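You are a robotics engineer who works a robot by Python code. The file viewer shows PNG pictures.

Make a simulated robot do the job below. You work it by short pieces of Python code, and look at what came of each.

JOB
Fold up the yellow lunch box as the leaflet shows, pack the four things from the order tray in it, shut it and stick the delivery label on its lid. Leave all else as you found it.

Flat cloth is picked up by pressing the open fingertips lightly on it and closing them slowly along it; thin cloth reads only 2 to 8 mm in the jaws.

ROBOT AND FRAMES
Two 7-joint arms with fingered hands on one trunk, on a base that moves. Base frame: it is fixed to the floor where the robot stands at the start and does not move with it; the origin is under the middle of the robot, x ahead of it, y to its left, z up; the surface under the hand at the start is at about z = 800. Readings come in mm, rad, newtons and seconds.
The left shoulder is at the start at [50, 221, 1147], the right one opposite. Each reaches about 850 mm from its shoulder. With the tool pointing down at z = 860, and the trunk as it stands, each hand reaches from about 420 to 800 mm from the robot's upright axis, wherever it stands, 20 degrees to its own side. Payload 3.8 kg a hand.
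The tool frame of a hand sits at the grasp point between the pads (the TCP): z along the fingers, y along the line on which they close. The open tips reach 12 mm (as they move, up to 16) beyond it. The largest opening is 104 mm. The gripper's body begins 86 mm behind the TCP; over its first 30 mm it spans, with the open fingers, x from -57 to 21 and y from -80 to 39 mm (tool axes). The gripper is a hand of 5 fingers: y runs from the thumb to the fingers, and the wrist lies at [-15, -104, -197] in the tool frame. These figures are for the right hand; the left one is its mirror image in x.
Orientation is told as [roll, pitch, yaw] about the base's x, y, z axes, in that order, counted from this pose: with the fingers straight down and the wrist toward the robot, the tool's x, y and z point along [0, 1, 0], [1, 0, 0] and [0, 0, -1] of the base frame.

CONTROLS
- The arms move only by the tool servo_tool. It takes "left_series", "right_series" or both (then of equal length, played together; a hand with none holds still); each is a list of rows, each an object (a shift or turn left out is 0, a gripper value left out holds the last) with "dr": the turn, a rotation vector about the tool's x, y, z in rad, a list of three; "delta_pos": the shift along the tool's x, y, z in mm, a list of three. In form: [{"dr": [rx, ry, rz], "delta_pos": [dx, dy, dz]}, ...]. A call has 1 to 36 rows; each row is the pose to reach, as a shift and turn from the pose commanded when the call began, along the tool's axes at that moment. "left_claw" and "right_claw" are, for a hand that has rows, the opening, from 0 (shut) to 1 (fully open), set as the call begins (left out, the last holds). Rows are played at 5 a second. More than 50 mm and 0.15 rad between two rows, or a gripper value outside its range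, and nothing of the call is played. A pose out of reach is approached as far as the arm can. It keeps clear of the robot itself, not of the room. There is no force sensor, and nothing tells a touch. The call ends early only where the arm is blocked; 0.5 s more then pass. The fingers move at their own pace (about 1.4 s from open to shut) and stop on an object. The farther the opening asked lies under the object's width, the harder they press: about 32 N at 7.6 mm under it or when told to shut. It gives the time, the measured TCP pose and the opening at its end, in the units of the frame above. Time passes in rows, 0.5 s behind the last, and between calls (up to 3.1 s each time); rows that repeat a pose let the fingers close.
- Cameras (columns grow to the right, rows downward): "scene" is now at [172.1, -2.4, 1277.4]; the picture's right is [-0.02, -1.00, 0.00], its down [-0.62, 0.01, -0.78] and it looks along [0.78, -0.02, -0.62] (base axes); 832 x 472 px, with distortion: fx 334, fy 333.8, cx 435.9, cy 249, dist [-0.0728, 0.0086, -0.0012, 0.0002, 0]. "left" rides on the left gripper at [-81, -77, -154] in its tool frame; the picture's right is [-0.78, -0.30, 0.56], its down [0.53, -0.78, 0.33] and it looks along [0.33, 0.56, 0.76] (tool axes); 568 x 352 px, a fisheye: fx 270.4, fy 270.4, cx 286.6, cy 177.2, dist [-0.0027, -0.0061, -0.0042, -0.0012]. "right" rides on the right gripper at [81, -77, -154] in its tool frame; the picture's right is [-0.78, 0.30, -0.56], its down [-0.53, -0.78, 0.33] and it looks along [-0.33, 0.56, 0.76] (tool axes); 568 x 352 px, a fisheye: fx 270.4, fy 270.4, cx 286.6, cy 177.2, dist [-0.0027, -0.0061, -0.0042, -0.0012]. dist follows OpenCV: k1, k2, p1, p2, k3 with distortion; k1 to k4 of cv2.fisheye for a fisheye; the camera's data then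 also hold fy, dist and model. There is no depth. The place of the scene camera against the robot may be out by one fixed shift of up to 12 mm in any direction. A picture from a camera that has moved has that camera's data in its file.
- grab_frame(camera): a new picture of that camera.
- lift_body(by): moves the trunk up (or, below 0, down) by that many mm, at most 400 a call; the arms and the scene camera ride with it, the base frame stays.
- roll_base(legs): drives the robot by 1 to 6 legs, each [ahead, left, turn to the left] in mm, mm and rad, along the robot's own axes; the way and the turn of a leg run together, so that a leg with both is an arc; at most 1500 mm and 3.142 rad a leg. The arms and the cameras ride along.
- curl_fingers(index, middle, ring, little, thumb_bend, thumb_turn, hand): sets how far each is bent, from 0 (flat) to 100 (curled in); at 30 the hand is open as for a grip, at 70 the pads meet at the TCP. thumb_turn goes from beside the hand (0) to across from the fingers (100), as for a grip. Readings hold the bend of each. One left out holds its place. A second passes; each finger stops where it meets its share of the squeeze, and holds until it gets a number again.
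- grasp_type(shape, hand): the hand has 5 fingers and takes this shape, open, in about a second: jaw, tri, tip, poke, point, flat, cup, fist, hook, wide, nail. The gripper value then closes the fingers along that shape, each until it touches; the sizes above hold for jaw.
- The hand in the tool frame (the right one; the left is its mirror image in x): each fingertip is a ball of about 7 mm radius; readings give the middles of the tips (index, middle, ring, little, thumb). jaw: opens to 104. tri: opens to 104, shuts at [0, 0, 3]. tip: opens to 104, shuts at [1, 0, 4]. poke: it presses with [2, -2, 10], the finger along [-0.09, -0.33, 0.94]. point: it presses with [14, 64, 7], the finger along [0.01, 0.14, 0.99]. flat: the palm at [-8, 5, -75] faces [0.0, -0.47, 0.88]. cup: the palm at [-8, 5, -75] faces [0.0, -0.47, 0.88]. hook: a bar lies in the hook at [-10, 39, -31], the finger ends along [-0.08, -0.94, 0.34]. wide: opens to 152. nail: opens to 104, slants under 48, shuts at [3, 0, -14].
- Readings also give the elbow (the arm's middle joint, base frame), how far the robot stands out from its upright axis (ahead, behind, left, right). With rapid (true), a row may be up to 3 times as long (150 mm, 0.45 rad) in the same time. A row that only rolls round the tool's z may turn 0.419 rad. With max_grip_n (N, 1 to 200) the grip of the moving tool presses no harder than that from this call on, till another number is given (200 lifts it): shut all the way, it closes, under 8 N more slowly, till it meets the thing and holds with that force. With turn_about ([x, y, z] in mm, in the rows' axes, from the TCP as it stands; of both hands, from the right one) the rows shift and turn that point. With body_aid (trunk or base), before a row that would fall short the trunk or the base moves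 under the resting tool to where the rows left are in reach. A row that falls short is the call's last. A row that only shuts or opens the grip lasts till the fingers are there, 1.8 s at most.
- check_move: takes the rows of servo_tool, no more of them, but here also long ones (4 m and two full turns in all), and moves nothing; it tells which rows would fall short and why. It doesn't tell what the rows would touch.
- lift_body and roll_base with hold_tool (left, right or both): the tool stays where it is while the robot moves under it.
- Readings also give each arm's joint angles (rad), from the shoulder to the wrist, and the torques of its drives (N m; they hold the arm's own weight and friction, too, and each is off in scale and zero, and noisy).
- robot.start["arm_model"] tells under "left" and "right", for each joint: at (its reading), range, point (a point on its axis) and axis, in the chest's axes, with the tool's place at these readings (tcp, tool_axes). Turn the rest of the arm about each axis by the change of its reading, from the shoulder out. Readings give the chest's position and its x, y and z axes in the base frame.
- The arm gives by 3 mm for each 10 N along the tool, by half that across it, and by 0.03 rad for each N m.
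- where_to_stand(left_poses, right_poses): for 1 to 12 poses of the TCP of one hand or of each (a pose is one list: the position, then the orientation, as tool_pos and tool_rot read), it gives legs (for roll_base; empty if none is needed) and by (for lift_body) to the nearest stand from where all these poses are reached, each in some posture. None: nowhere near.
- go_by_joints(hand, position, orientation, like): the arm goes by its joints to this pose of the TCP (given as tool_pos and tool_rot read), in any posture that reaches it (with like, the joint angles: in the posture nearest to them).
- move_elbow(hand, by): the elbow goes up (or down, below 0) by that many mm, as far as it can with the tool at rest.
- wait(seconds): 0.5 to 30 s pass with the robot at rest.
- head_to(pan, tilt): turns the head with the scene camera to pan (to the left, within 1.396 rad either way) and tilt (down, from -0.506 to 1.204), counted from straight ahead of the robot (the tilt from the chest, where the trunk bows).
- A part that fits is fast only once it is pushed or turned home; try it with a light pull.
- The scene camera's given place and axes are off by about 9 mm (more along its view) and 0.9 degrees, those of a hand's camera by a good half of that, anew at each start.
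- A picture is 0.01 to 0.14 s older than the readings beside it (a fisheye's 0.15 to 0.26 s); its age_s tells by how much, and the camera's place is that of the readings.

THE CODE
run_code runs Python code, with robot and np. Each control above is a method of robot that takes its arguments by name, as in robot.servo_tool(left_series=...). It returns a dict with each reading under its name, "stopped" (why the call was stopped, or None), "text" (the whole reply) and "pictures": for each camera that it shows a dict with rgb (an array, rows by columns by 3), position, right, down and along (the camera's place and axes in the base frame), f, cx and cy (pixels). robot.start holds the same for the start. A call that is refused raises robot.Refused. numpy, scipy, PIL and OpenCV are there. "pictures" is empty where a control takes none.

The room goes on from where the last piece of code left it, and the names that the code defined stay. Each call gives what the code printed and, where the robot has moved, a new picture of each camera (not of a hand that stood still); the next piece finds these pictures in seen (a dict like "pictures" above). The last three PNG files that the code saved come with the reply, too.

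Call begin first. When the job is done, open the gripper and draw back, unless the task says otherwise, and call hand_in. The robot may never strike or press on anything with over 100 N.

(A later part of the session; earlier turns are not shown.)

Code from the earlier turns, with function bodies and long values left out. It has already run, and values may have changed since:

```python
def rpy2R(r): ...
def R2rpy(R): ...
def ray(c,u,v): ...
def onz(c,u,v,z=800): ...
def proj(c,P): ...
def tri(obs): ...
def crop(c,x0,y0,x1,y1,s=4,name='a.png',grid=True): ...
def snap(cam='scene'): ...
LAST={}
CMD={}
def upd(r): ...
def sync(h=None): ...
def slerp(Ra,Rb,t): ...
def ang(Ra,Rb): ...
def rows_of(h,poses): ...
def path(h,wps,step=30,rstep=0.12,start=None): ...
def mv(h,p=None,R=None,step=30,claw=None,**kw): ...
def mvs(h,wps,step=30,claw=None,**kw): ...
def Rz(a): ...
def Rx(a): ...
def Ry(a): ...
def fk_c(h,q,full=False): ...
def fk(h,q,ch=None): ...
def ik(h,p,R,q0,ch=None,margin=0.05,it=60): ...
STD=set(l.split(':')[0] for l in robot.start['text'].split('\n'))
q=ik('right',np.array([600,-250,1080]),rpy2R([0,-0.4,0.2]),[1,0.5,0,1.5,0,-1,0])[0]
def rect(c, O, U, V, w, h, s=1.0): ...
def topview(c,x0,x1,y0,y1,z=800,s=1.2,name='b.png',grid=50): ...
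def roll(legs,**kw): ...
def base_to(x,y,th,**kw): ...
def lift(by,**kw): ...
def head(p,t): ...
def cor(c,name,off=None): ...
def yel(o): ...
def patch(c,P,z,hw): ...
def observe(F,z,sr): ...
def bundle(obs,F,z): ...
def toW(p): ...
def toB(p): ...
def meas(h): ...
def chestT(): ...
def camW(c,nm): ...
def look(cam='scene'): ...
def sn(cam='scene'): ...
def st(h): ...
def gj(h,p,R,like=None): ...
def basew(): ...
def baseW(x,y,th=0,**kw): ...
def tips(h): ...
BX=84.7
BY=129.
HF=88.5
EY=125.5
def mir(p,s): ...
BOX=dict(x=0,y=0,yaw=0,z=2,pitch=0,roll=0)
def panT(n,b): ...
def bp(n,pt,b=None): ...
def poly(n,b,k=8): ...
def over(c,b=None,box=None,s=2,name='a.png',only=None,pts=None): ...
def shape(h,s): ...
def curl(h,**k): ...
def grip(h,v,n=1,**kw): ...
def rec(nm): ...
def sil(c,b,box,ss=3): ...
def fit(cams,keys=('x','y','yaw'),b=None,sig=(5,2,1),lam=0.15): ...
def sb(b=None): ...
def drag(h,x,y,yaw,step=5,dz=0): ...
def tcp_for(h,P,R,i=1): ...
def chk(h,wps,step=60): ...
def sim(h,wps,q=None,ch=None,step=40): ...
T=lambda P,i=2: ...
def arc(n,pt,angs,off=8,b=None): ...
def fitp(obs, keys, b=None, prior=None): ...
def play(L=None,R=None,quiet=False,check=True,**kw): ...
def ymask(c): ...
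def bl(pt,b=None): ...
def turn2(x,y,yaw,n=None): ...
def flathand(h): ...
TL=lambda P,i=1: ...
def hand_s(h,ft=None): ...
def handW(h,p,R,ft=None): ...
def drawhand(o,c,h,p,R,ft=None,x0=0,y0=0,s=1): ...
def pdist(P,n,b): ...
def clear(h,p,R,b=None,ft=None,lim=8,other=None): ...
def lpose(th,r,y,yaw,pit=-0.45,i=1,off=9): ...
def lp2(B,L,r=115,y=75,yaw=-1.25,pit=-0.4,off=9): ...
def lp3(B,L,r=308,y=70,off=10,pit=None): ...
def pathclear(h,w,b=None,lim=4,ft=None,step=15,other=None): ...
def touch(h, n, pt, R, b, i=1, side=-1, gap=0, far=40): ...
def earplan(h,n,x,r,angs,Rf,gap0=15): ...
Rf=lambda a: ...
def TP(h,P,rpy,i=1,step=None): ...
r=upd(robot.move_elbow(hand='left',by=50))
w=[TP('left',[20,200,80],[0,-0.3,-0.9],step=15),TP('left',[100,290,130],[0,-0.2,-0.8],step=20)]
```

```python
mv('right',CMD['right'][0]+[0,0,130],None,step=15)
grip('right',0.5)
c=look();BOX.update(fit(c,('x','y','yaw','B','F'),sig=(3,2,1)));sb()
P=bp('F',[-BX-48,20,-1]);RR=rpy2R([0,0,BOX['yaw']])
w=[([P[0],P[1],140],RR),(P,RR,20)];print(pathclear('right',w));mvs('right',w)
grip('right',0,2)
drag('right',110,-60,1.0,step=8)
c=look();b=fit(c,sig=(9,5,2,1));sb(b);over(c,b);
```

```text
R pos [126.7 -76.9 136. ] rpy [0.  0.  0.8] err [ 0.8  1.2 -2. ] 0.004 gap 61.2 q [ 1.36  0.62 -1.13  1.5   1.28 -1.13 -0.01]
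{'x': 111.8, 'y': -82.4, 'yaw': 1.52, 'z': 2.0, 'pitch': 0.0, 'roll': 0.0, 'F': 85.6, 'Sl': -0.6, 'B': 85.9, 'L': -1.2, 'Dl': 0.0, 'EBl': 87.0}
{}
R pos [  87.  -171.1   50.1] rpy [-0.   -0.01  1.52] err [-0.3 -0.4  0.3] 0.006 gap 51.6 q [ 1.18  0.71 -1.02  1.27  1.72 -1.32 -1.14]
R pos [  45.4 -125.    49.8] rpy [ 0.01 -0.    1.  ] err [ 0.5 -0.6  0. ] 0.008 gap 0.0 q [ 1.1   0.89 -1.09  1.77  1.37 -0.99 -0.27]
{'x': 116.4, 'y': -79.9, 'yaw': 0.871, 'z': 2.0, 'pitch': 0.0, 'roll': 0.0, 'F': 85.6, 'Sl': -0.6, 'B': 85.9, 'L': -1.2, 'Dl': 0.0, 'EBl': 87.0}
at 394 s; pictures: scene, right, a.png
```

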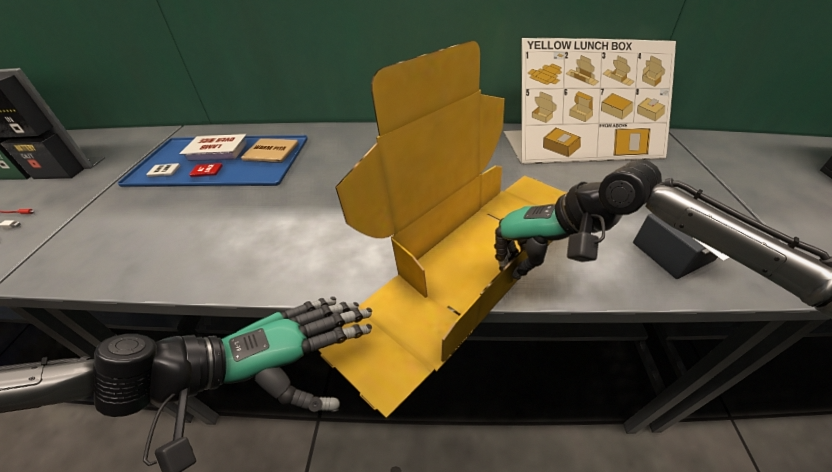

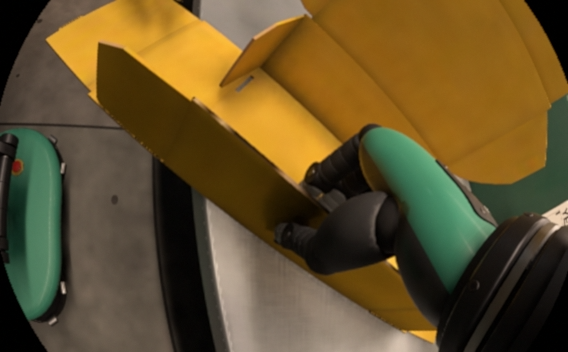

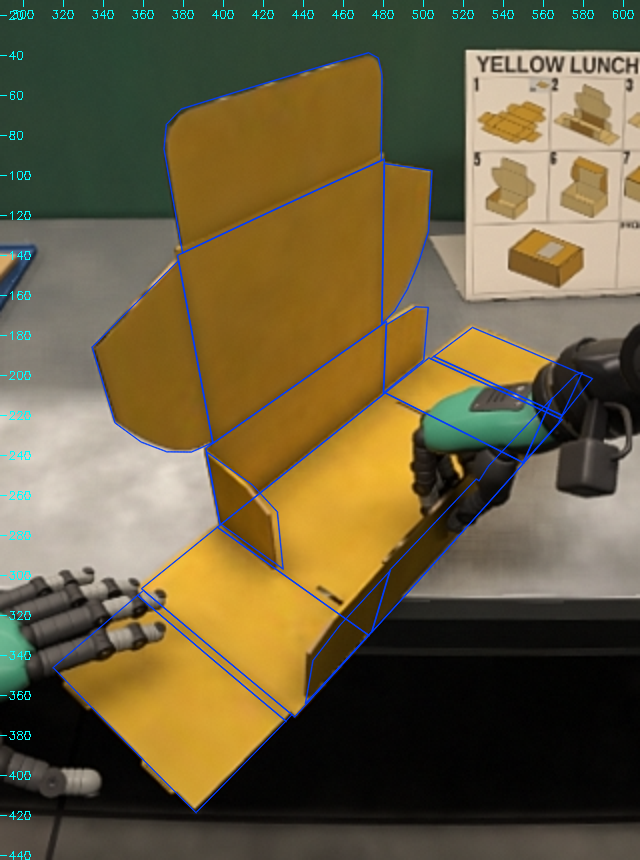

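```python
BOX.update(b)
def jclear(h,q1,n=25,lim=15):
    q0=np.array(LAST[h+'_joint angles']);out={};zs=[]
    for t in np.linspace(0,1,n):
        P,R,pts,_=fk(h,q0+(np.array(q1)-q0)*t)
        for k,v in clear(h,P,R,lim=lim).items(): out[k]=min(out.get(k,99),v)
        S,r,N=handW(h,P,R);zs.append((S[:,2]-r).min())
    return out,np.round(zs[::3])
for tgt,rp in [([-50,330,120],[0,-0.3,-0.8]),([-30,380,160],[0,-0.2,-0.6]),([-90,260,60],[0,-0.35,-0.95])]:
    q,e,a,el=ik('left',np.array(tgt),rpy2R(rp),[0.9,1.4,-0.8,2.1,1.6,-0.6,-0.5]);print(tgt,q,round(e,1),el,jclear('left',q))
```

```text
[-50, 330, 120] [ 1.536  1.805 -1.635  2.069  2.273 -0.621 -1.007] 0.0 [-464.731  510.961  353.007] ({}, array([ 24.,  45.,  64.,  82.,  98., 112., 124., 137., 149.]))
[-30, 380, 160] [ 1.386  1.813 -1.341  2.013  2.06  -0.706 -0.626] 0.0 [-463.487  510.493  367.863] ({}, array([ 24.,  51.,  75.,  97., 117., 135., 152., 169., 189.]))
[-90, 260, 60] [ 1.467  1.757 -1.807  2.179  2.419 -0.452 -1.328] 0.0 [-452.573  512.371  347.573] ({}, array([24., 36., 48., 58., 67., 74., 80., 85., 89.]))
at 394 s; pictures: none, as the robot has not moved
```

```python
q=ik('left',np.array([-30,380,160]),rpy2R([0,-0.2,-0.6]),[0.9,1.4,-0.8,2.1,1.6,-0.6,-0.5])[0]
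gj('left',[-30,380,160],rpy2R([0,-0.2,-0.6]),q)
q=ik('left',np.array([20,380,180]),rpy2R([0,-0.1,-0.4]),[0.6,0.7,0.2,1.9,0.8,-1.5,0])[0];print(q,jclear('left',q))
gj('left',[20,380,180],rpy2R([0,-0.1,-0.4]),q)
c=look();BOX.update(fit(c,sig=(5,2,1)));sb()
```

```text
L pos [-30.5 379.2 160.3] rpy [-0.  -0.2 -0.6] err [-0.5 -0.8  0.3] 0.003 gap 90.2 q [ 1.4   1.81 -1.36  2.01  2.05 -0.7  -0.62]
[ 0.139  1.282  0.223  1.92   1.452 -1.134 -0.121] ({}, array([188., 192., 196., 199., 202., 205., 207., 207., 203.]))
L pos [ 20.3 380.9 179.9] rpy [ 0.  -0.1 -0.4] err [ 0.3  0.9 -0.1] 0.003 gap 90.2 q [ 0.14  1.28  0.23  1.92  1.45 -1.14 -0.12]
{'x': 113.1, 'y': -85.6, 'yaw': 0.817, 'z': 2.0, 'pitch': 0.0, 'roll': 0.0, 'F': 85.6, 'Sl': -0.6, 'B': 85.9, 'L': -1.2, 'Dl': 0.0, 'EBl': 87.0}
at 399 s; pictures: scene, left
```

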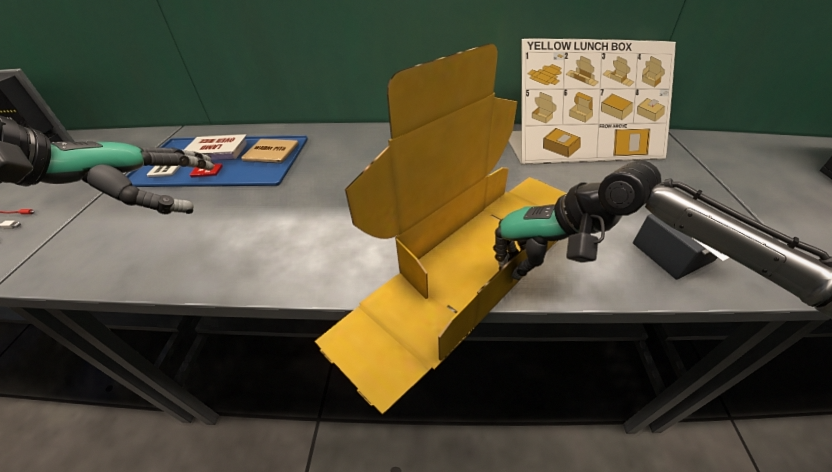

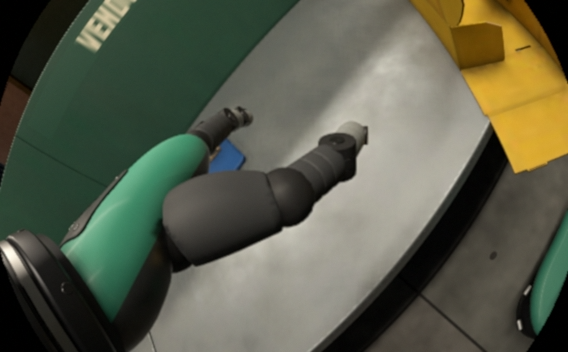

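```python
drag('right',120,10,0.2,step=8)
c=look();BOX.update(fit(c,sig=(9,5,2,1)));sb()
drag('right',120,30,-0.4,step=8)
grip('right',0.5,2)
mv('right',CMD['right'][0]+[0,0,110],None,step=15)
c=look();BOX.update(fit(c,('x','y','yaw','B'),sig=(9,5,2,1)));sb();over(c);
```

```text
R pos [41.7 17.9 52.1] rpy [0.   0.   0.38] err [-0.1  0.1  2.3] 0.003 gap 0.0 q [ 1.13  0.47 -1.21  1.8   0.61 -1.3   0.84]
{'x': 126.2, 'y': 12.5, 'yaw': 0.223, 'z': 2.0, 'pitch': 0.0, 'roll': 0.0, 'F': 85.6, 'Sl': -0.6, 'B': 85.9, 'L': -1.2, 'Dl': 0.0, 'EBl': 87.0}
R pos [55.4 83.7 51.2] rpy [ 0.    0.   -0.24] err [0.9 0.3 1.4] 0.004 gap 0.0 q [ 1.15  0.05 -1.24  1.47  0.33 -1.68  1.4 ]
R pos [ 55.8  84.1 160.7] rpy [ 0.    0.   -0.24] err [1.2 0.6 0.9] 0.004 gap 51.7 q [ 1.4   0.05 -1.21  1.52  0.55 -1.83  1.4 ]
{'x': 119.9, 'y': 27.6, 'yaw': -0.384, 'z': 2.0, 'pitch': 0.0, 'roll': 0.0, 'F': 85.6, 'Sl': -0.6, 'B': 92.5, 'L': -1.2, 'Dl': 0.0, 'EBl': 87.0}
at 411 s; pictures: scene, right, a.png
```

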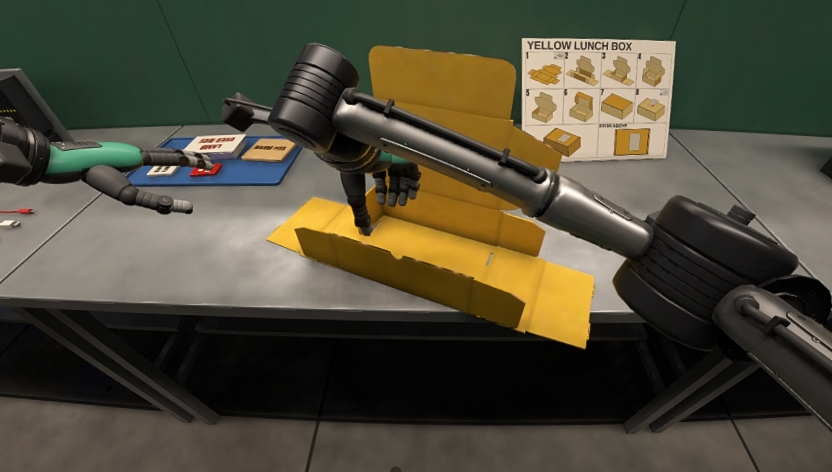

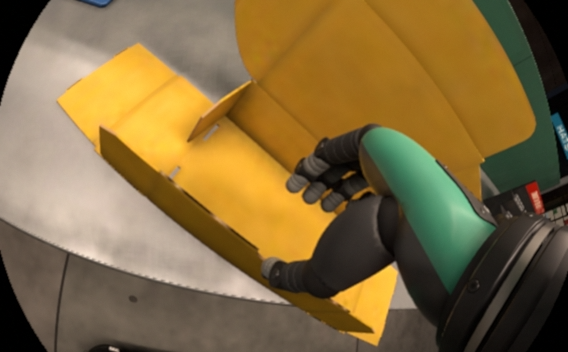

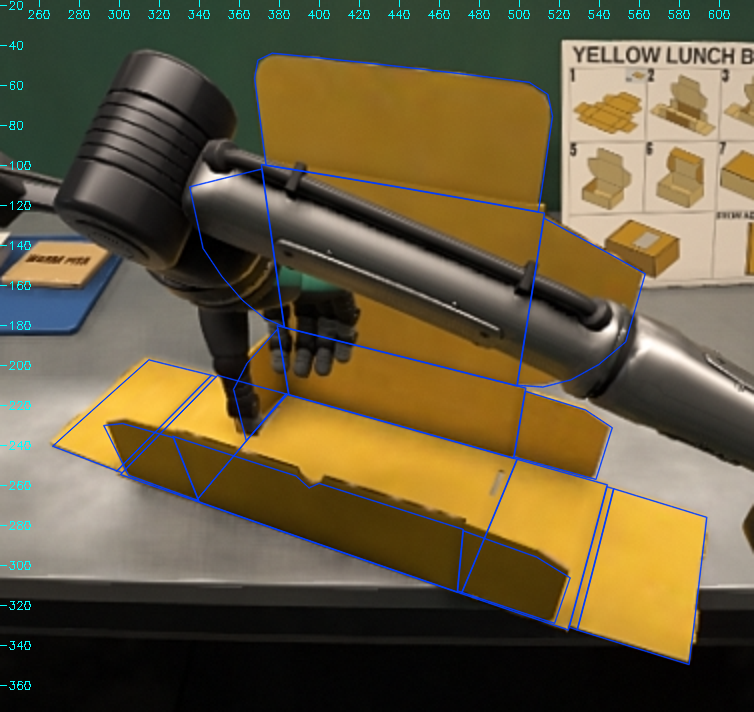

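```python
mv('right',[0,-120,190],rpy2R([0,0,0.2]),quiet=True)
shape('left','point');curl('left',thumb_turn=0,thumb_bend=40)
baseW(-430,0,0)
c=look();BOX.update(fit(c,('x','y','yaw','B'),sig=(3,2,1)));sb();over(c,s=3);print(LAST['left_fingertips'])
```

```text
[] None [-1.1, 169.7, 0.147]
base [-428.725    1.281    0.003]
{'x': 120.1, 'y': 28.6, 'yaw': -0.385, 'z': 2.0, 'pitch': 0.0, 'roll': 0.0, 'F': 85.6, 'Sl': -0.6, 'B': 92.4, 'L': -1.2, 'Dl': 0.0, 'EBl': 87.0}
[[-14.2, 63.1, -0.7], [10.0, -7.3, -57.2], [25.3, -10.0, -61.5], [36.3, -10.2, -65.2], [-105.5, -18.7, -73.1]]
at 417 s; pictures: scene, right, left, a.png
```

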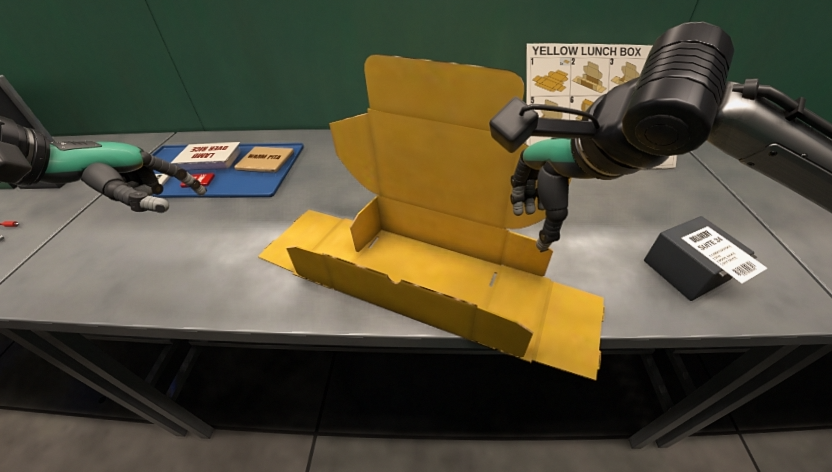

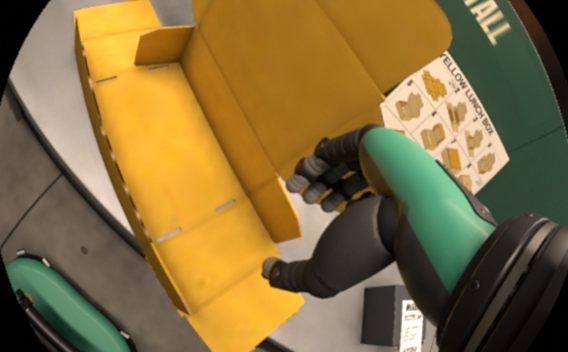

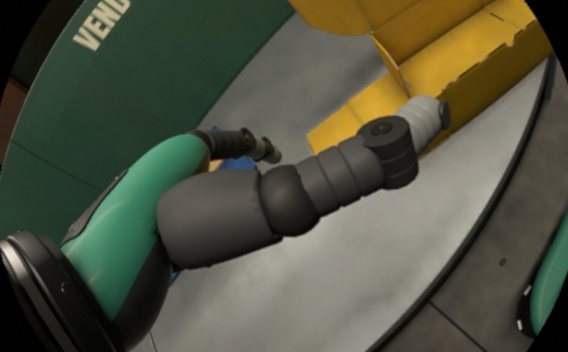

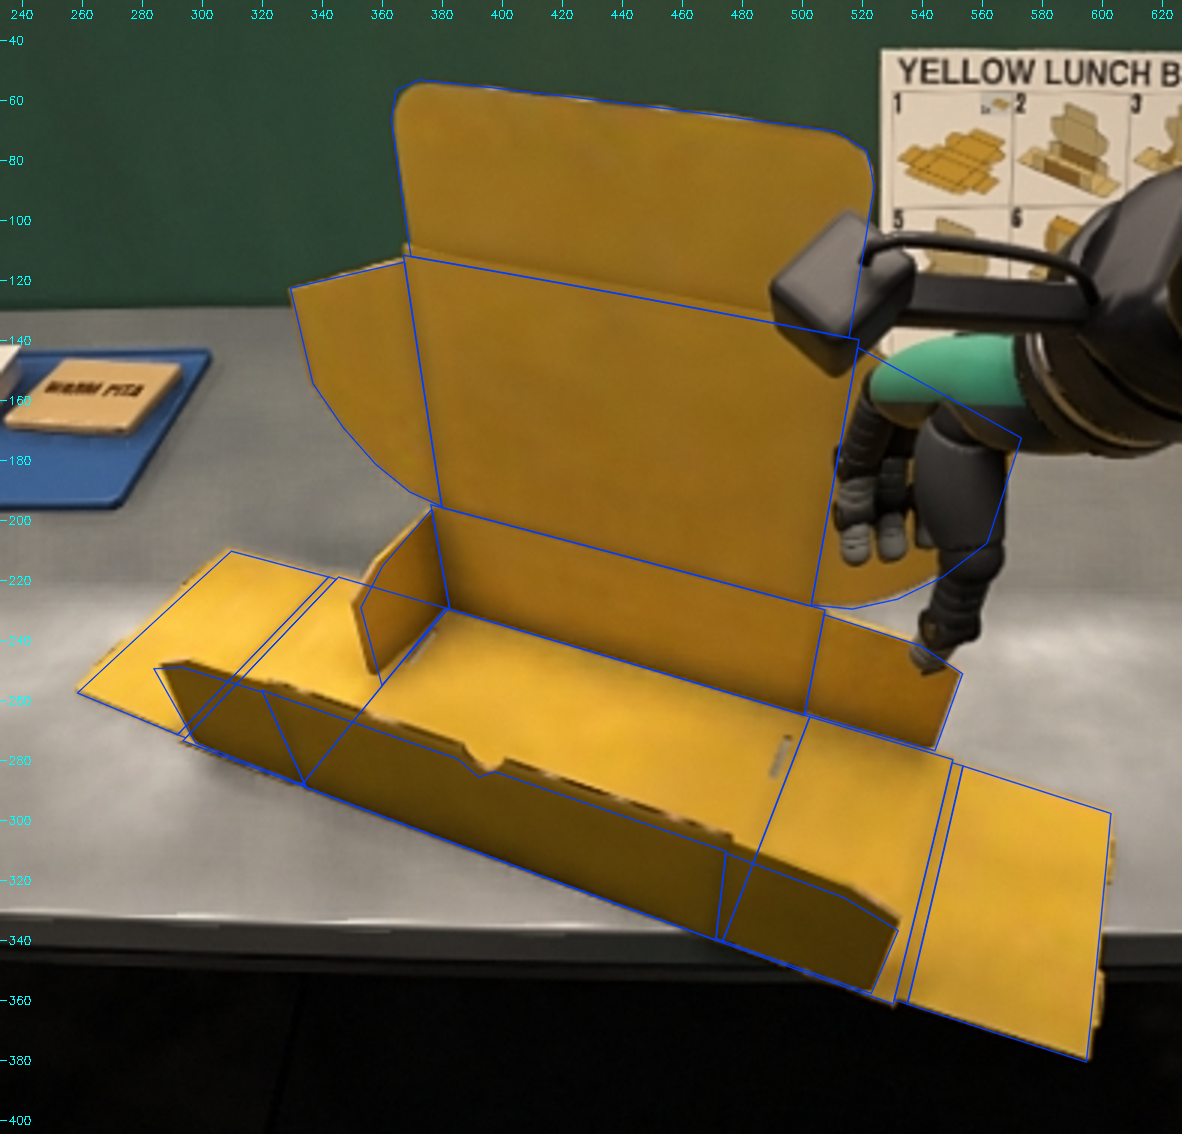

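```python
BOX.update(fitp([(c,'F',(-BX-HF,EY),(322,254)),(c,'F',(-BX-HF,-EY),(477,304.5))],['F']));BOX.update(EBl=85,B=91);sb()
grip('right',0.75)
RR=rpy2R([0,0,0.75]);P=bl([0,-5,0])
w=[([P[0]-15,P[1],160],RR),([P[0],P[1],20],RR,20),([P[0],P[1],8.5],RR,5)]
print(pathclear('right',w,lim=6),chk('right',w))
mvs('right',w);print(tips('right')[:,2])
def earplan(h,n,x,r,angs,Rf,i=1):
    out=[];s=1 if n[-1]=='l' else -1
    for a in angs:
        b={**BOX,n:a};p,R,nm=touch(h,n,(x,s*(EY+r)),Rf(a),b,i);out.append((p,R))
        o='right' if h=='left' else 'left'
        print(a,nm,{k:v for k,v in clear(h,p,R,b,lim=4,other=(o,*meas(o))).items() if not k.startswith(n)})
    return out
Rf=lambda a: rpy2R([0,-0.15,np.interp(a,[0,130],[-0.7,-1.45])])
E=earplan('left','EFl',-BX-32,60,[0,15,30,45,60,75,90,105,118,126],Rf,0)
print(chk('left',[(E[0][0]+[-30,10,0],E[0][1])]+E))
```

```text
res [ 0.7 -1.  -0.7  1. ]
{'x': 120.1, 'y': 28.6, 'yaw': -0.385, 'z': 2.0, 'pitch': 0.0, 'roll': 0.0, 'F': 90.7, 'Sl': -0.6, 'B': 91.0, 'L': -1.2, 'Dl': 0.0, 'EBl': 85.0}
{'base:Itip': -5, 'base:Mtip': -4, 'base:Ttip': -3, 'table:Itip': -3, 'table:Mtip': -2, 'base:Rtip': 0, 'table:Rtip': 2, 'table:Ttip': -1} every row is in reach [14 rows]
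R pos [119.6  24.5  13.8] rpy [-0.   -0.01  0.75] err [1.4 0.5 5.3] 0.012 gap 76.1 q [ 1.18  0.47 -1.3   1.58  0.89 -0.96  0.35]
[ 9.984 10.64  14.729 28.296 10.88 ]
0 Itip {}
15 Itip {}
30 Itip {}
45 Itip {}
60 Itip {}
75 Itip {}
90 Itip {}
105 Itip {}
118 Itip {}
126 Itip {}
every row is in reach [14 rows]
at 422 s; pictures: scene, right
```

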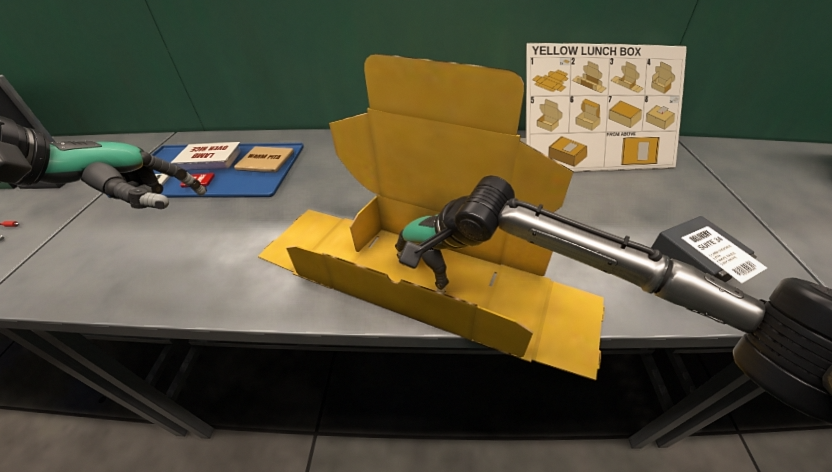

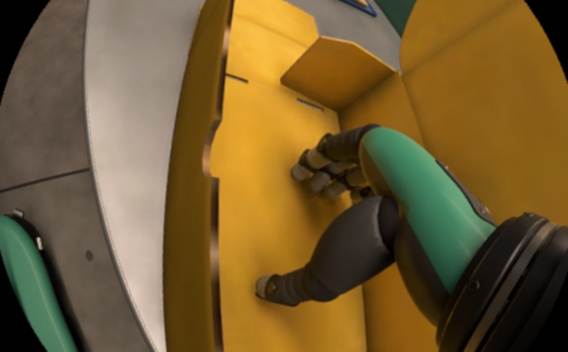

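```python
w=[(E[0][0]+[-35,15,60],E[0][1]),(E[0][0]+[-20,8,0],E[0][1],20)];print(pathclear('left',w))
mvs('left',w,quiet=True)
mvs('left',E,step=8)
c=look();b=fit(c,('x','y','yaw'),b={**BOX,'EFl':120},sig=(3,2,1));sb(b)
cr=look('right');over(cr,b,s=3,box=[150,0,420,200],only=['EFl','EBl','F','base']);
```

```text
{}
L pos [133.2 192.4  22.4] rpy [-0.   -0.15 -1.43] err [ 0.1 -1.4 -0.8] 0.004 gap 128.5 q [ 0.84  0.58 -0.48  1.25  1.5  -1.45 -1.22]
{'x': 118.8, 'y': 29.2, 'yaw': -0.38, 'z': 2.0, 'pitch': 0.0, 'roll': 0.0, 'F': 90.7, 'Sl': -0.6, 'B': 91.0, 'L': -1.2, 'Dl': 0.0, 'EBl': 85.0, 'EFl': 120.0}
at 430 s; pictures: scene, left, a.png
```

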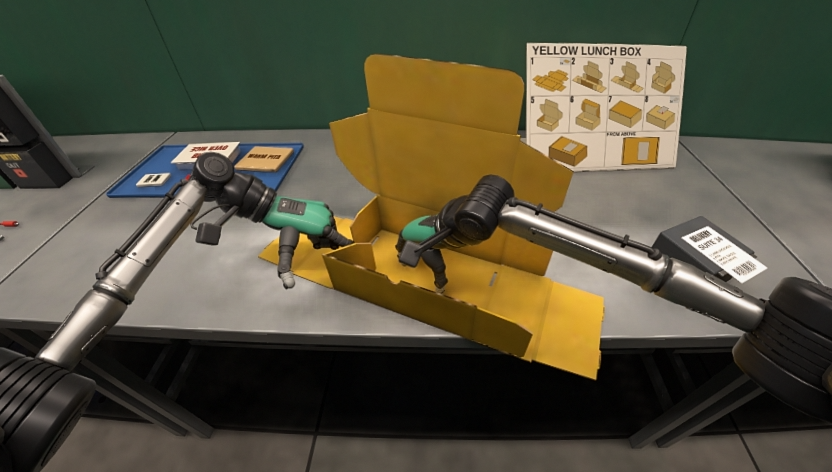

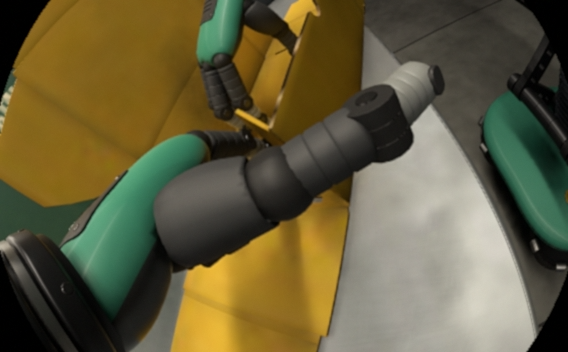

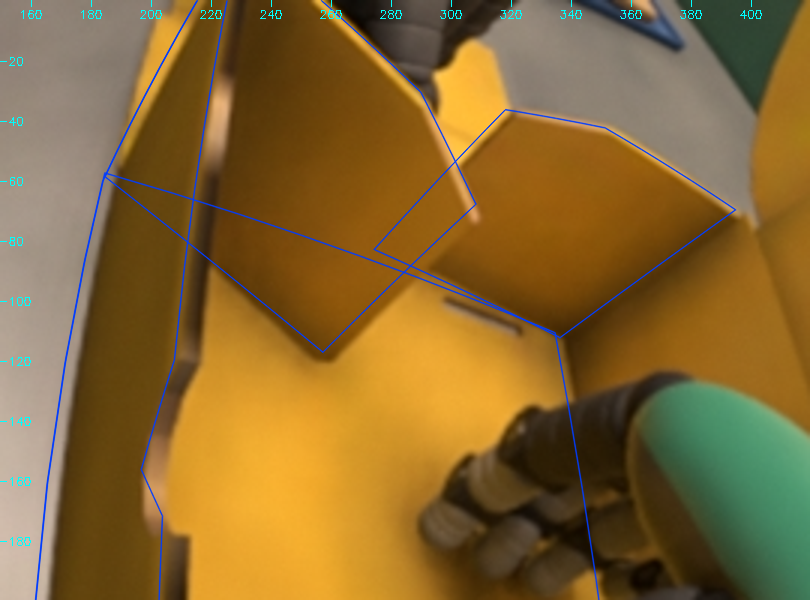

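```python
BOX.update(x=b['x'],y=b['y'],yaw=b['yaw'])
mvs('left',E[:3:-1],step=10)
cr=look('right');over(cr,{**BOX,'EFl':86},s=3,box=[150,0,420,200],only=['EFl','EBl','F','base']);
```

```text
L pos [127.8 254.6  21.1] rpy [ 0.   -0.15 -1.05] err [-0.4 -0.2 -2.2] 0.005 gap 128.2 q [ 0.63  0.76 -0.36  1.47  1.45 -1.22 -0.93]
at 433 s; pictures: scene, left, a.png
```

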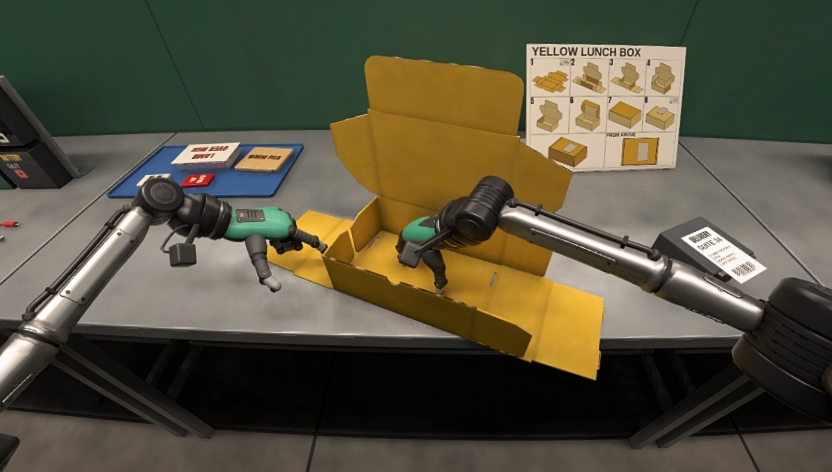

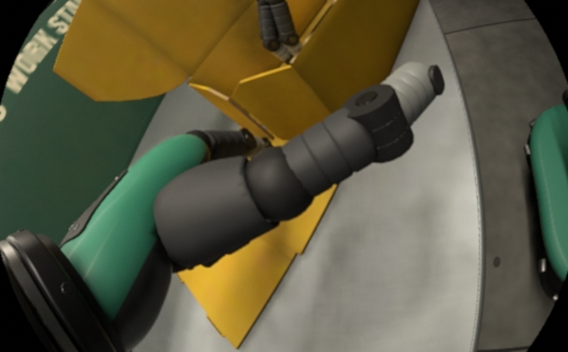

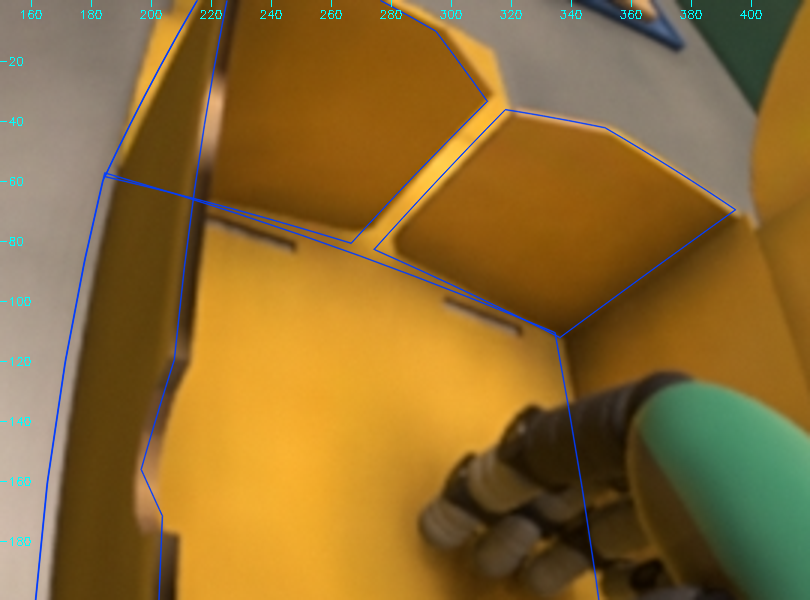

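```python
BOX['EFl']=86
_clear=clear
def clear(h,p,R,b=None,ft=None,lim=8,other=None):
    out=_clear(h,p,R,b,ft,lim,other);P,r,N=handW(h,p,R,ft)
    d=np.hypot(np.maximum(0,np.hypot(P[:,0]-175,P[:,1]+490)-105),np.maximum(0,P[:,2]-100))-r-10
    if d.min()<lim: out['disp:'+N[int(d.argmin())]]=round(float(d.min()))
    return out
w=[(CMD['left'][0]+[-10,20,110],None,20)];print(pathclear('left',w));mvs('left',w,quiet=True)
w=[(CMD['right'][0]+[-8,0,140],None,15),([-20,-220,170],rpy2R([0,-0.1,0.6]))];print(pathclear('right',w));mvs('right',w,quiet=True)
shape('left','jaw');grip('left',0.75,2)
shape('right','point');curl('right',thumb_turn=0,thumb_bend=40)
c=look();BOX.update(fit(c,('x','y','yaw'),sig=(3,2,1)));sb()
RL=rpy2R([0,0,-1.2]);P=bl([-5,0,0])
w=[([P[0]-20,P[1]+10,170],RL),([P[0],P[1],20],RL,20),([P[0],P[1],8.5],RL,5)]
print(pathclear('left',w,lim=6),chk('left',w))
mvs('left',w);print(tips('left')[:,2])
Rf=lambda a: rpy2R([0,-0.5,np.interp(a,[0,60,130],[1.3,1.1,0.9])])
E=earplan('right','EBr',BX+32,58,[0,15,30,45,60,75,90,105,118,127],Rf,0)
print(chk('right',[(E[0][0]+[-20,-60,0],E[0][1])]+E))
```

```text
{}
{}
{'x': 119.5, 'y': 29.5, 'yaw': -0.382, 'z': 2.0, 'pitch': 0.0, 'roll': 0.0, 'F': 90.7, 'Sl': -0.6, 'B': 91.0, 'L': -1.2, 'Dl': 0.0, 'EBl': 85.0, 'EFl': 86.0}
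{'base:Itip': -5, 'base:Mtip': -4, 'base:Ttip': -4, 'table:Itip': -3, 'table:Mtip': -2, 'table:Ttip': -2, 'base:Rtip': -1, 'table:Rtip': 1} every row is in reach [15 rows]
L pos [113.7  30.2  14.9] rpy [ 0.01 -0.01 -1.2 ] err [-1.1 -1.2  6.4] 0.011 gap 76.6 q [ 0.88  0.41 -0.77  1.49  1.1  -1.23 -0.55]
[10.634 12.125 15.112 28.251 11.226]
0 Itip {'disp:wrist': -23}
15 Itip {'disp:wrist': -19}
30 Itip {'disp:wrist': -11}
45 Itip {}
60 Itip {}
75 Itip {}
90 Itip {}
105 Itip {'EFr:T': 0, 'EFr:Ttip': -7}
118 Itip {'EFr:T': -1, 'EFr:Ttip': -7}
127 Itip {'EFr:T': 1, 'EFr:Ttip': -8}
every row is in reach [15 rows]
at 449 s; pictures: scene, right, left
```

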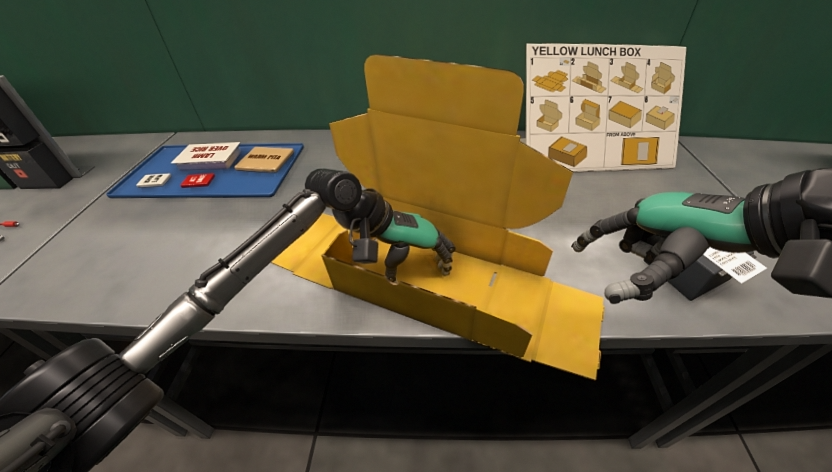

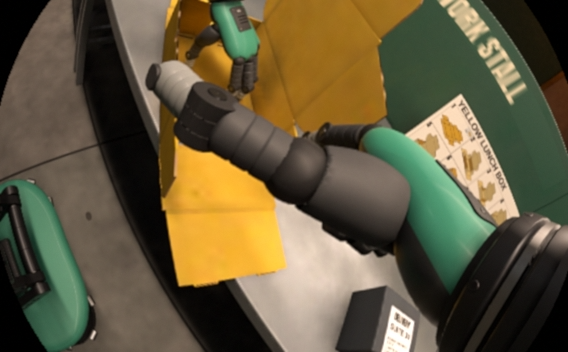

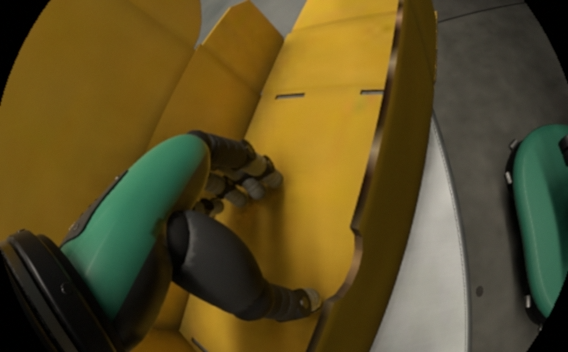

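```python
Rf=lambda a: rpy2R([0,-0.05,np.interp(a,[0,130],[0.85,1.25])])
EF=earplan('right','EFr',-BX-30,60,[0,15,30,45,60,75,90,105,118,127],Rf,0)
print(chk('right',[(EF[0][0]+[-20,-20,70],EF[0][1]),(EF[0][0]+[-15,0,0],EF[0][1])]+EF))
sv=dict(BOX);BOX['EFr']=86
Rf2=lambda a: rpy2R([0,-0.28,np.interp(a,[0,60,130],[1.25,1.05,0.85])])
E=earplan('right','EBr',BX+30,60,[0,15,30,45,60,75,90,105,118,127],Rf2,0)
BOX.clear();BOX.update(sv)
```

```text
0 I {}
15 Itip {}
30 Itip {}
45 Itip {}
60 Itip {}
75 Itip {}
90 Itip {}
105 Itip {}
118 Itip {}
127 Itip {}
right hand would fall short: row 2 (row 2: joint 4 at its end (1 is at the shoulder); short by 27.0 mm and 0.052 rad; another posture of the arm reaches the last pose; with body_aid the robot looks for a place from which the rows are in reach) [14 rows]
0 Itip {}
15 Itip {}
30 Itip {}
45 Itip {}
60 Itip {}
75 Itip {}
90 Itip {}
105 Itip {}
118 Itip {}
127 Itip {}
at 449 s; pictures: scene
```

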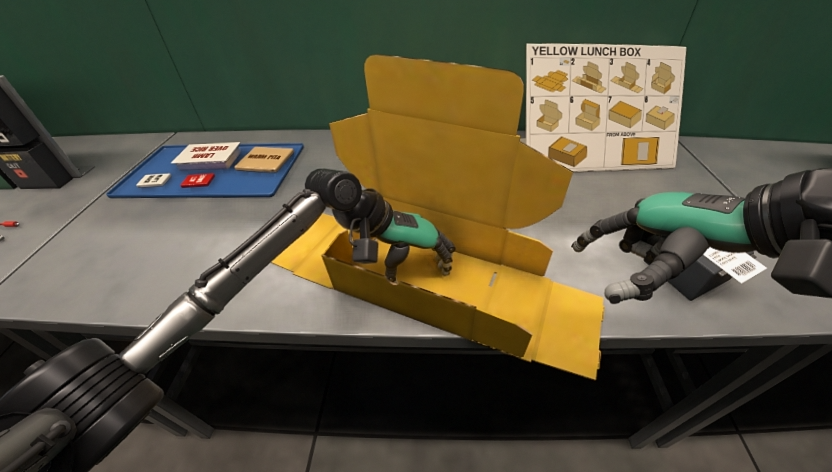

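```python
Rf=lambda a: rpy2R([0,-0.05,np.interp(a,[0,130],[0.95,1.25])])
EF=earplan('right','EFr',-BX-30,60,[0,15,30,45,60,75,90,105,118,127],Rf,0)
w=[(EF[0][0]+[10,-90,60],EF[0][1]),(EF[0][0]+[-20,-70,0],EF[0][1],20),(EF[0][0]+[-12,0,0],EF[0][1],15)]
print(pathclear('right',w),chk('right',w+EF))
mvs('right',w,quiet=True)
mvs('right',EF,step=8)
c=look();b=fit(c,('x','y','yaw'),b={**BOX,'EFr':122},sig=(3,2,1));sb(b)
cl=look('left');over(cl,b,s=3,box=[200,0,470,200],only=['EFr','EBr','F','base']);
```

```text
0 I {}
15 I {}
30 Itip {}
45 Itip {}
60 Itip {}
75 Itip {}
90 Itip {}
105 Itip {}
118 Itip {}
127 Itip {}
{} every row is in reach [21 rows]
R pos [  49.8 -112.8   26.7] rpy [-0.   -0.05  1.24] err [ 2.1 -1.  -1.3] 0.005 gap 127.2 q [ 1.09  0.96 -1.19  1.84  1.54 -0.9  -0.55]
{'x': 118.9, 'y': 29.3, 'yaw': -0.38, 'z': 2.0, 'pitch': 0.0, 'roll': 0.0, 'F': 90.7, 'Sl': -0.6, 'B': 91.0, 'L': -1.2, 'Dl': 0.0, 'EBl': 85.0, 'EFl': 86.0, 'EFr': 122.0}
at 458 s; pictures: scene, right, a.png
```

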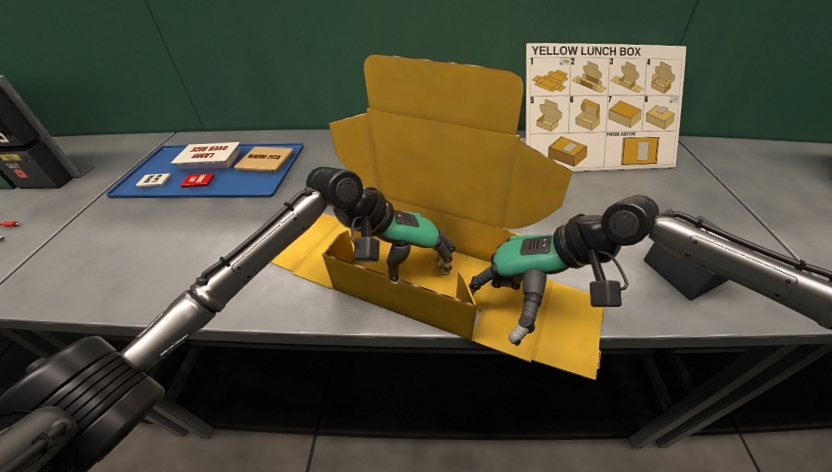

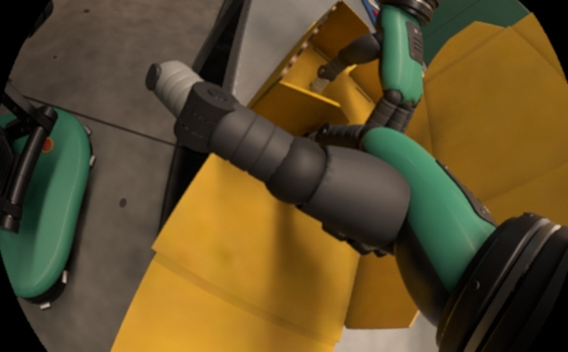

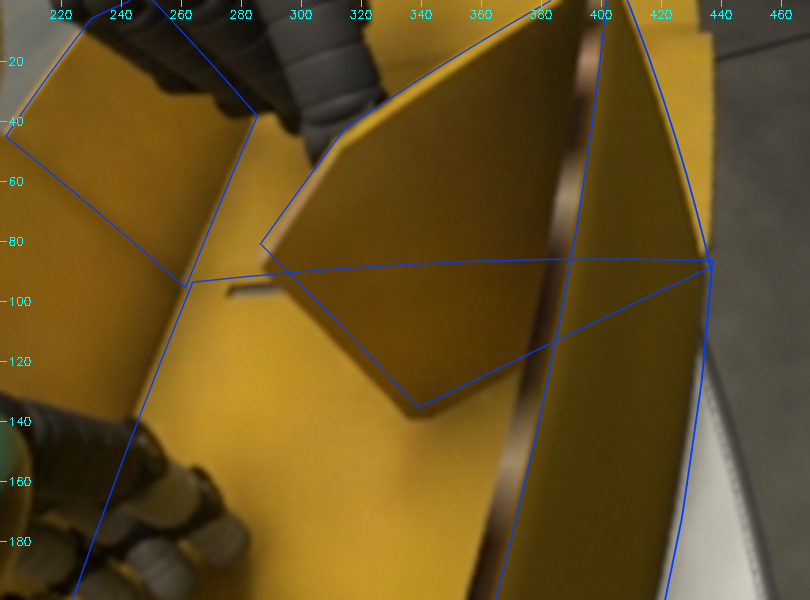

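```python
BOX.update(x=b['x'],y=b['y'],yaw=b['yaw'],EFr=86)
mvs('right',EF[:3:-1],step=10,quiet=True)
E=earplan('right','EBr',BX+30,60,[0,15,30,45,60,75,90,105,118,127],Rf2,0)
Rb,_=panT('base',BOX)
w=[(E[0][0]+Rb@[-70,-55,25],rpy2R([0,-0.2,1.1]),20),(E[0][0]+Rb@[12,-48,25],E[0][1],15),(E[0][0]+Rb@[10,0,0],E[0][1],12)]
print(pathclear('right',w),chk('right',w+E))
cl=look('left');over(cl,BOX,s=3,box=[200,0,470,200],only=['EFr','EBr','F','base']);
```

```text
0 Itip {}
15 Itip {}
30 Itip {}
45 Itip {}
60 Itip {}
75 Itip {}
90 Itip {}
105 Itip {}
118 Itip {}
127 Itip {}
{} every row is in reach [27 rows]
at 460 s; pictures: scene, right, a.png
```

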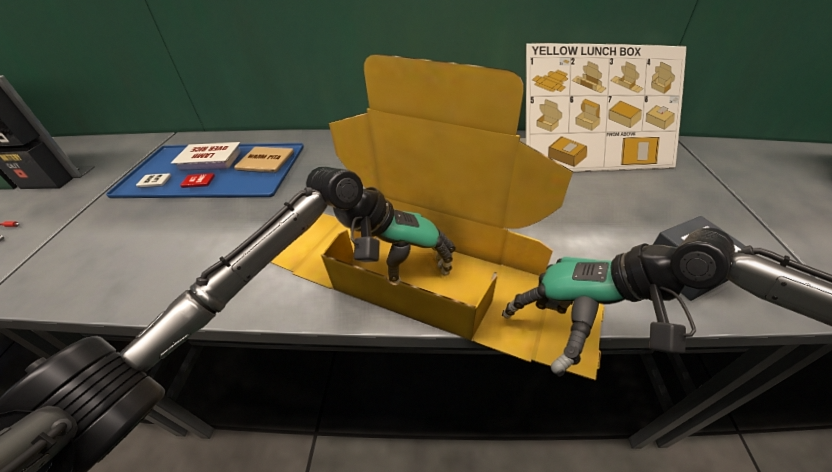

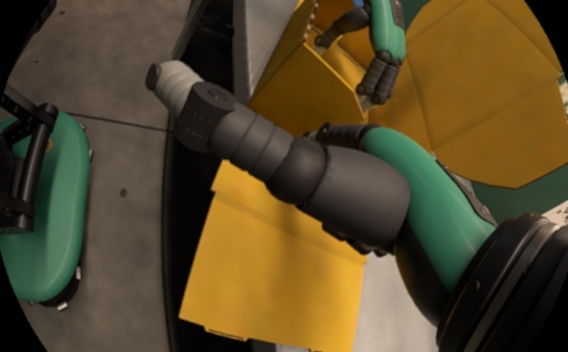

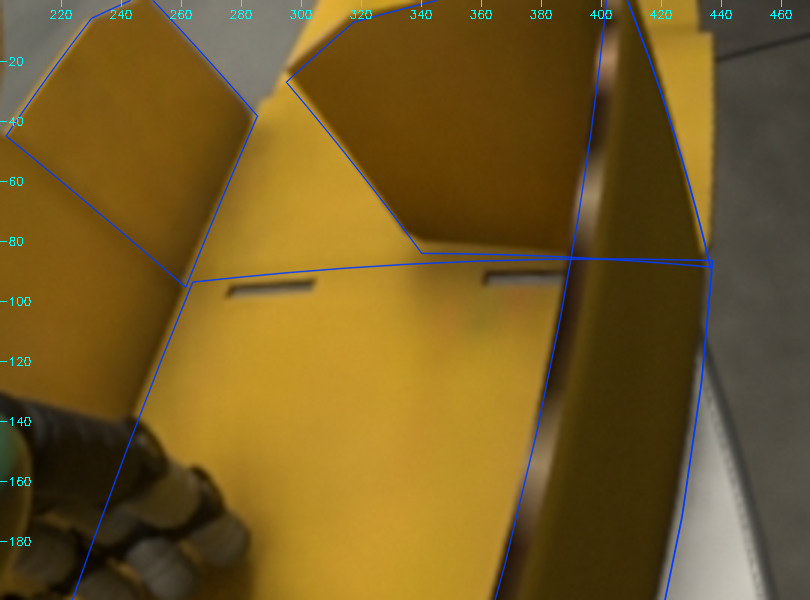

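```python
BOX['EFr']=84
mvs('right',w,quiet=True)
mvs('right',E,step=8)
c=look();b=fit(c,('x','y','yaw'),b={**BOX,'EBr':122},sig=(3,2,1));sb(b)
cl=look('left');over(cl,b,s=3,box=[200,0,470,200],only=['EFr','EBr','F','base']);
```

```text
R pos [  84.9 -125.7   12.9] rpy [ 0.   -0.29  0.86] err [ 1.2 -0.  -0.3] 0.008 gap 127.3 q [ 1.03  1.08 -1.28  1.88  1.28 -0.44 -0.13]
{'x': 119.0, 'y': 29.9, 'yaw': -0.382, 'z': 2.0, 'pitch': 0.0, 'roll': 0.0, 'F': 90.7, 'Sl': -0.6, 'B': 91.0, 'L': -1.2, 'Dl': 0.0, 'EBl': 85.0, 'EFl': 86.0, 'EFr': 84.0, 'EBr': 122.0}
at 470 s; pictures: scene, right, a.png
```

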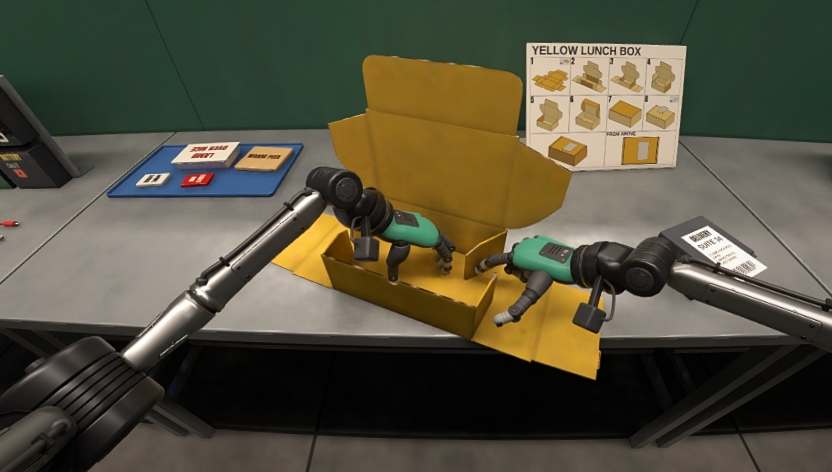

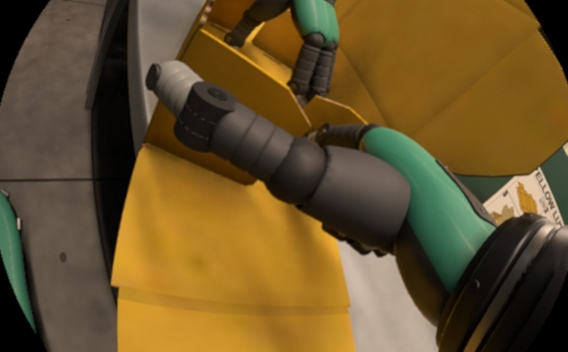

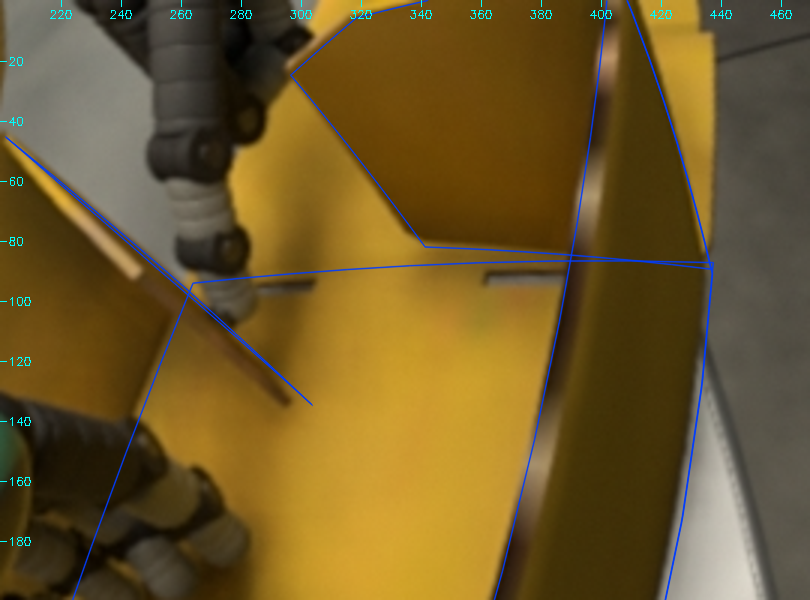

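```python
mvs('right',E[:4:-1],step=10,quiet=True)
BOX['EBr']=87
w=[(CMD['right'][0]+[-25,-50,60],None,20),([-30,-230,130],rpy2R([0,-0.3,1.0]))];print(pathclear('right',w));mvs('right',w,quiet=True)
cl=look('left');over(cl,BOX,s=3,box=[200,0,470,200],only=['EFr','EBr','F','base']);
P=bl([-5,28,0])
w=[(CMD['left'][0]+[0,0,15],None,8),([P[0],P[1],23],RL,10),([P[0],P[1],8],RL,5)];print(pathclear('left',w,lim=6));mvs('left',w)
flathand('right');curl('right',thumb_turn=25,thumb_bend=75)
def sidepose(h,S,r,x,R,i=1,lead=0.0):
    s='l' if h=='left' else 'r';sg=1 if s=='l' else -1;b={**BOX,'S'+s:S,'U'+s:lead/2,'I'+s:lead/2}
    n=('I' if r>95 else 'S')+s
    return tcp_for(h,bp(n,[x,sg*(BY+r),-9],b),R,i),R,b
plan=[(0,150,-58,0.9,0),(10,150,-58,0.9,5),(25,148,-50,1.0,12),(45,145,-30,1.05,18),(65,140,-15,1.1,20),(80,135,-10,1.1,20),(91,130,-10,1.1,20)]
SP=[]
for S,r,x,yw,ld in plan:
    p,R,b=sidepose('right',S,r,x,rpy2R([0,-0.45,yw]),1,ld);SP.append((p,R));print(S,p.round(),clear('right',p,R,b,lim=3))
w=[(SP[0][0]+[-75,-70,70],SP[0][1]),(SP[0][0]+[-60,-65,-25],SP[0][1]),(SP[0][0]+[0,0,-25],SP[0][1],20)]
print(pathclear('right',w),chk('right',w+SP))
```

```text
{}
{'base:Itip': -4, 'base:Mtip': -4, 'base:Ttip': -6, 'table:Itip': -2, 'table:Ttip': -4, 'base:Rtip': -1, 'table:Mtip': -2, 'table:Rtip': 1, 'base:T': 5}
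L pos [125.3  56.2  13.7] rpy [ 0.   -0.01 -1.2 ] err [ 0.7 -1.   5.7] 0.009 gap 77.8 q [ 0.88  0.44 -0.74  1.46  1.14 -1.24 -0.62]
0 [-101. -271.  -73.] {'Ir:I': 1, 'Ir:M': -5, 'Ir:Mtip': 0, 'Ir:R': 1}
10 [-101. -270.  -42.] {'Ir:M': 1, 'Ir:Mtip': 0}
25 [ -81. -264.    1.] {'Ir:Mtip': 0}
45 [ -46. -241.   44.] {'Ir:Mtip': 0}
65 [ -11. -207.   66.] {'Ir:Mtip': 0}
80 [   6. -176.   70.] {'Ir:Mtip': 0}
91 [  15. -154.   67.] {'Ir:Mtip': 0}
{} right hand would fall short: row 6, 7, 8, 9, 10, 11, 12, 13 (row 6: joint 3, 5 at its end (1 is at the shoulder); short by 37.0 mm and 0.0 rad; another posture of the arm reaches the last pose; with body_aid the robot looks for a place from which the rows are in reach) [19 rows]
at 481 s; pictures: scene, right, left, a.png
```

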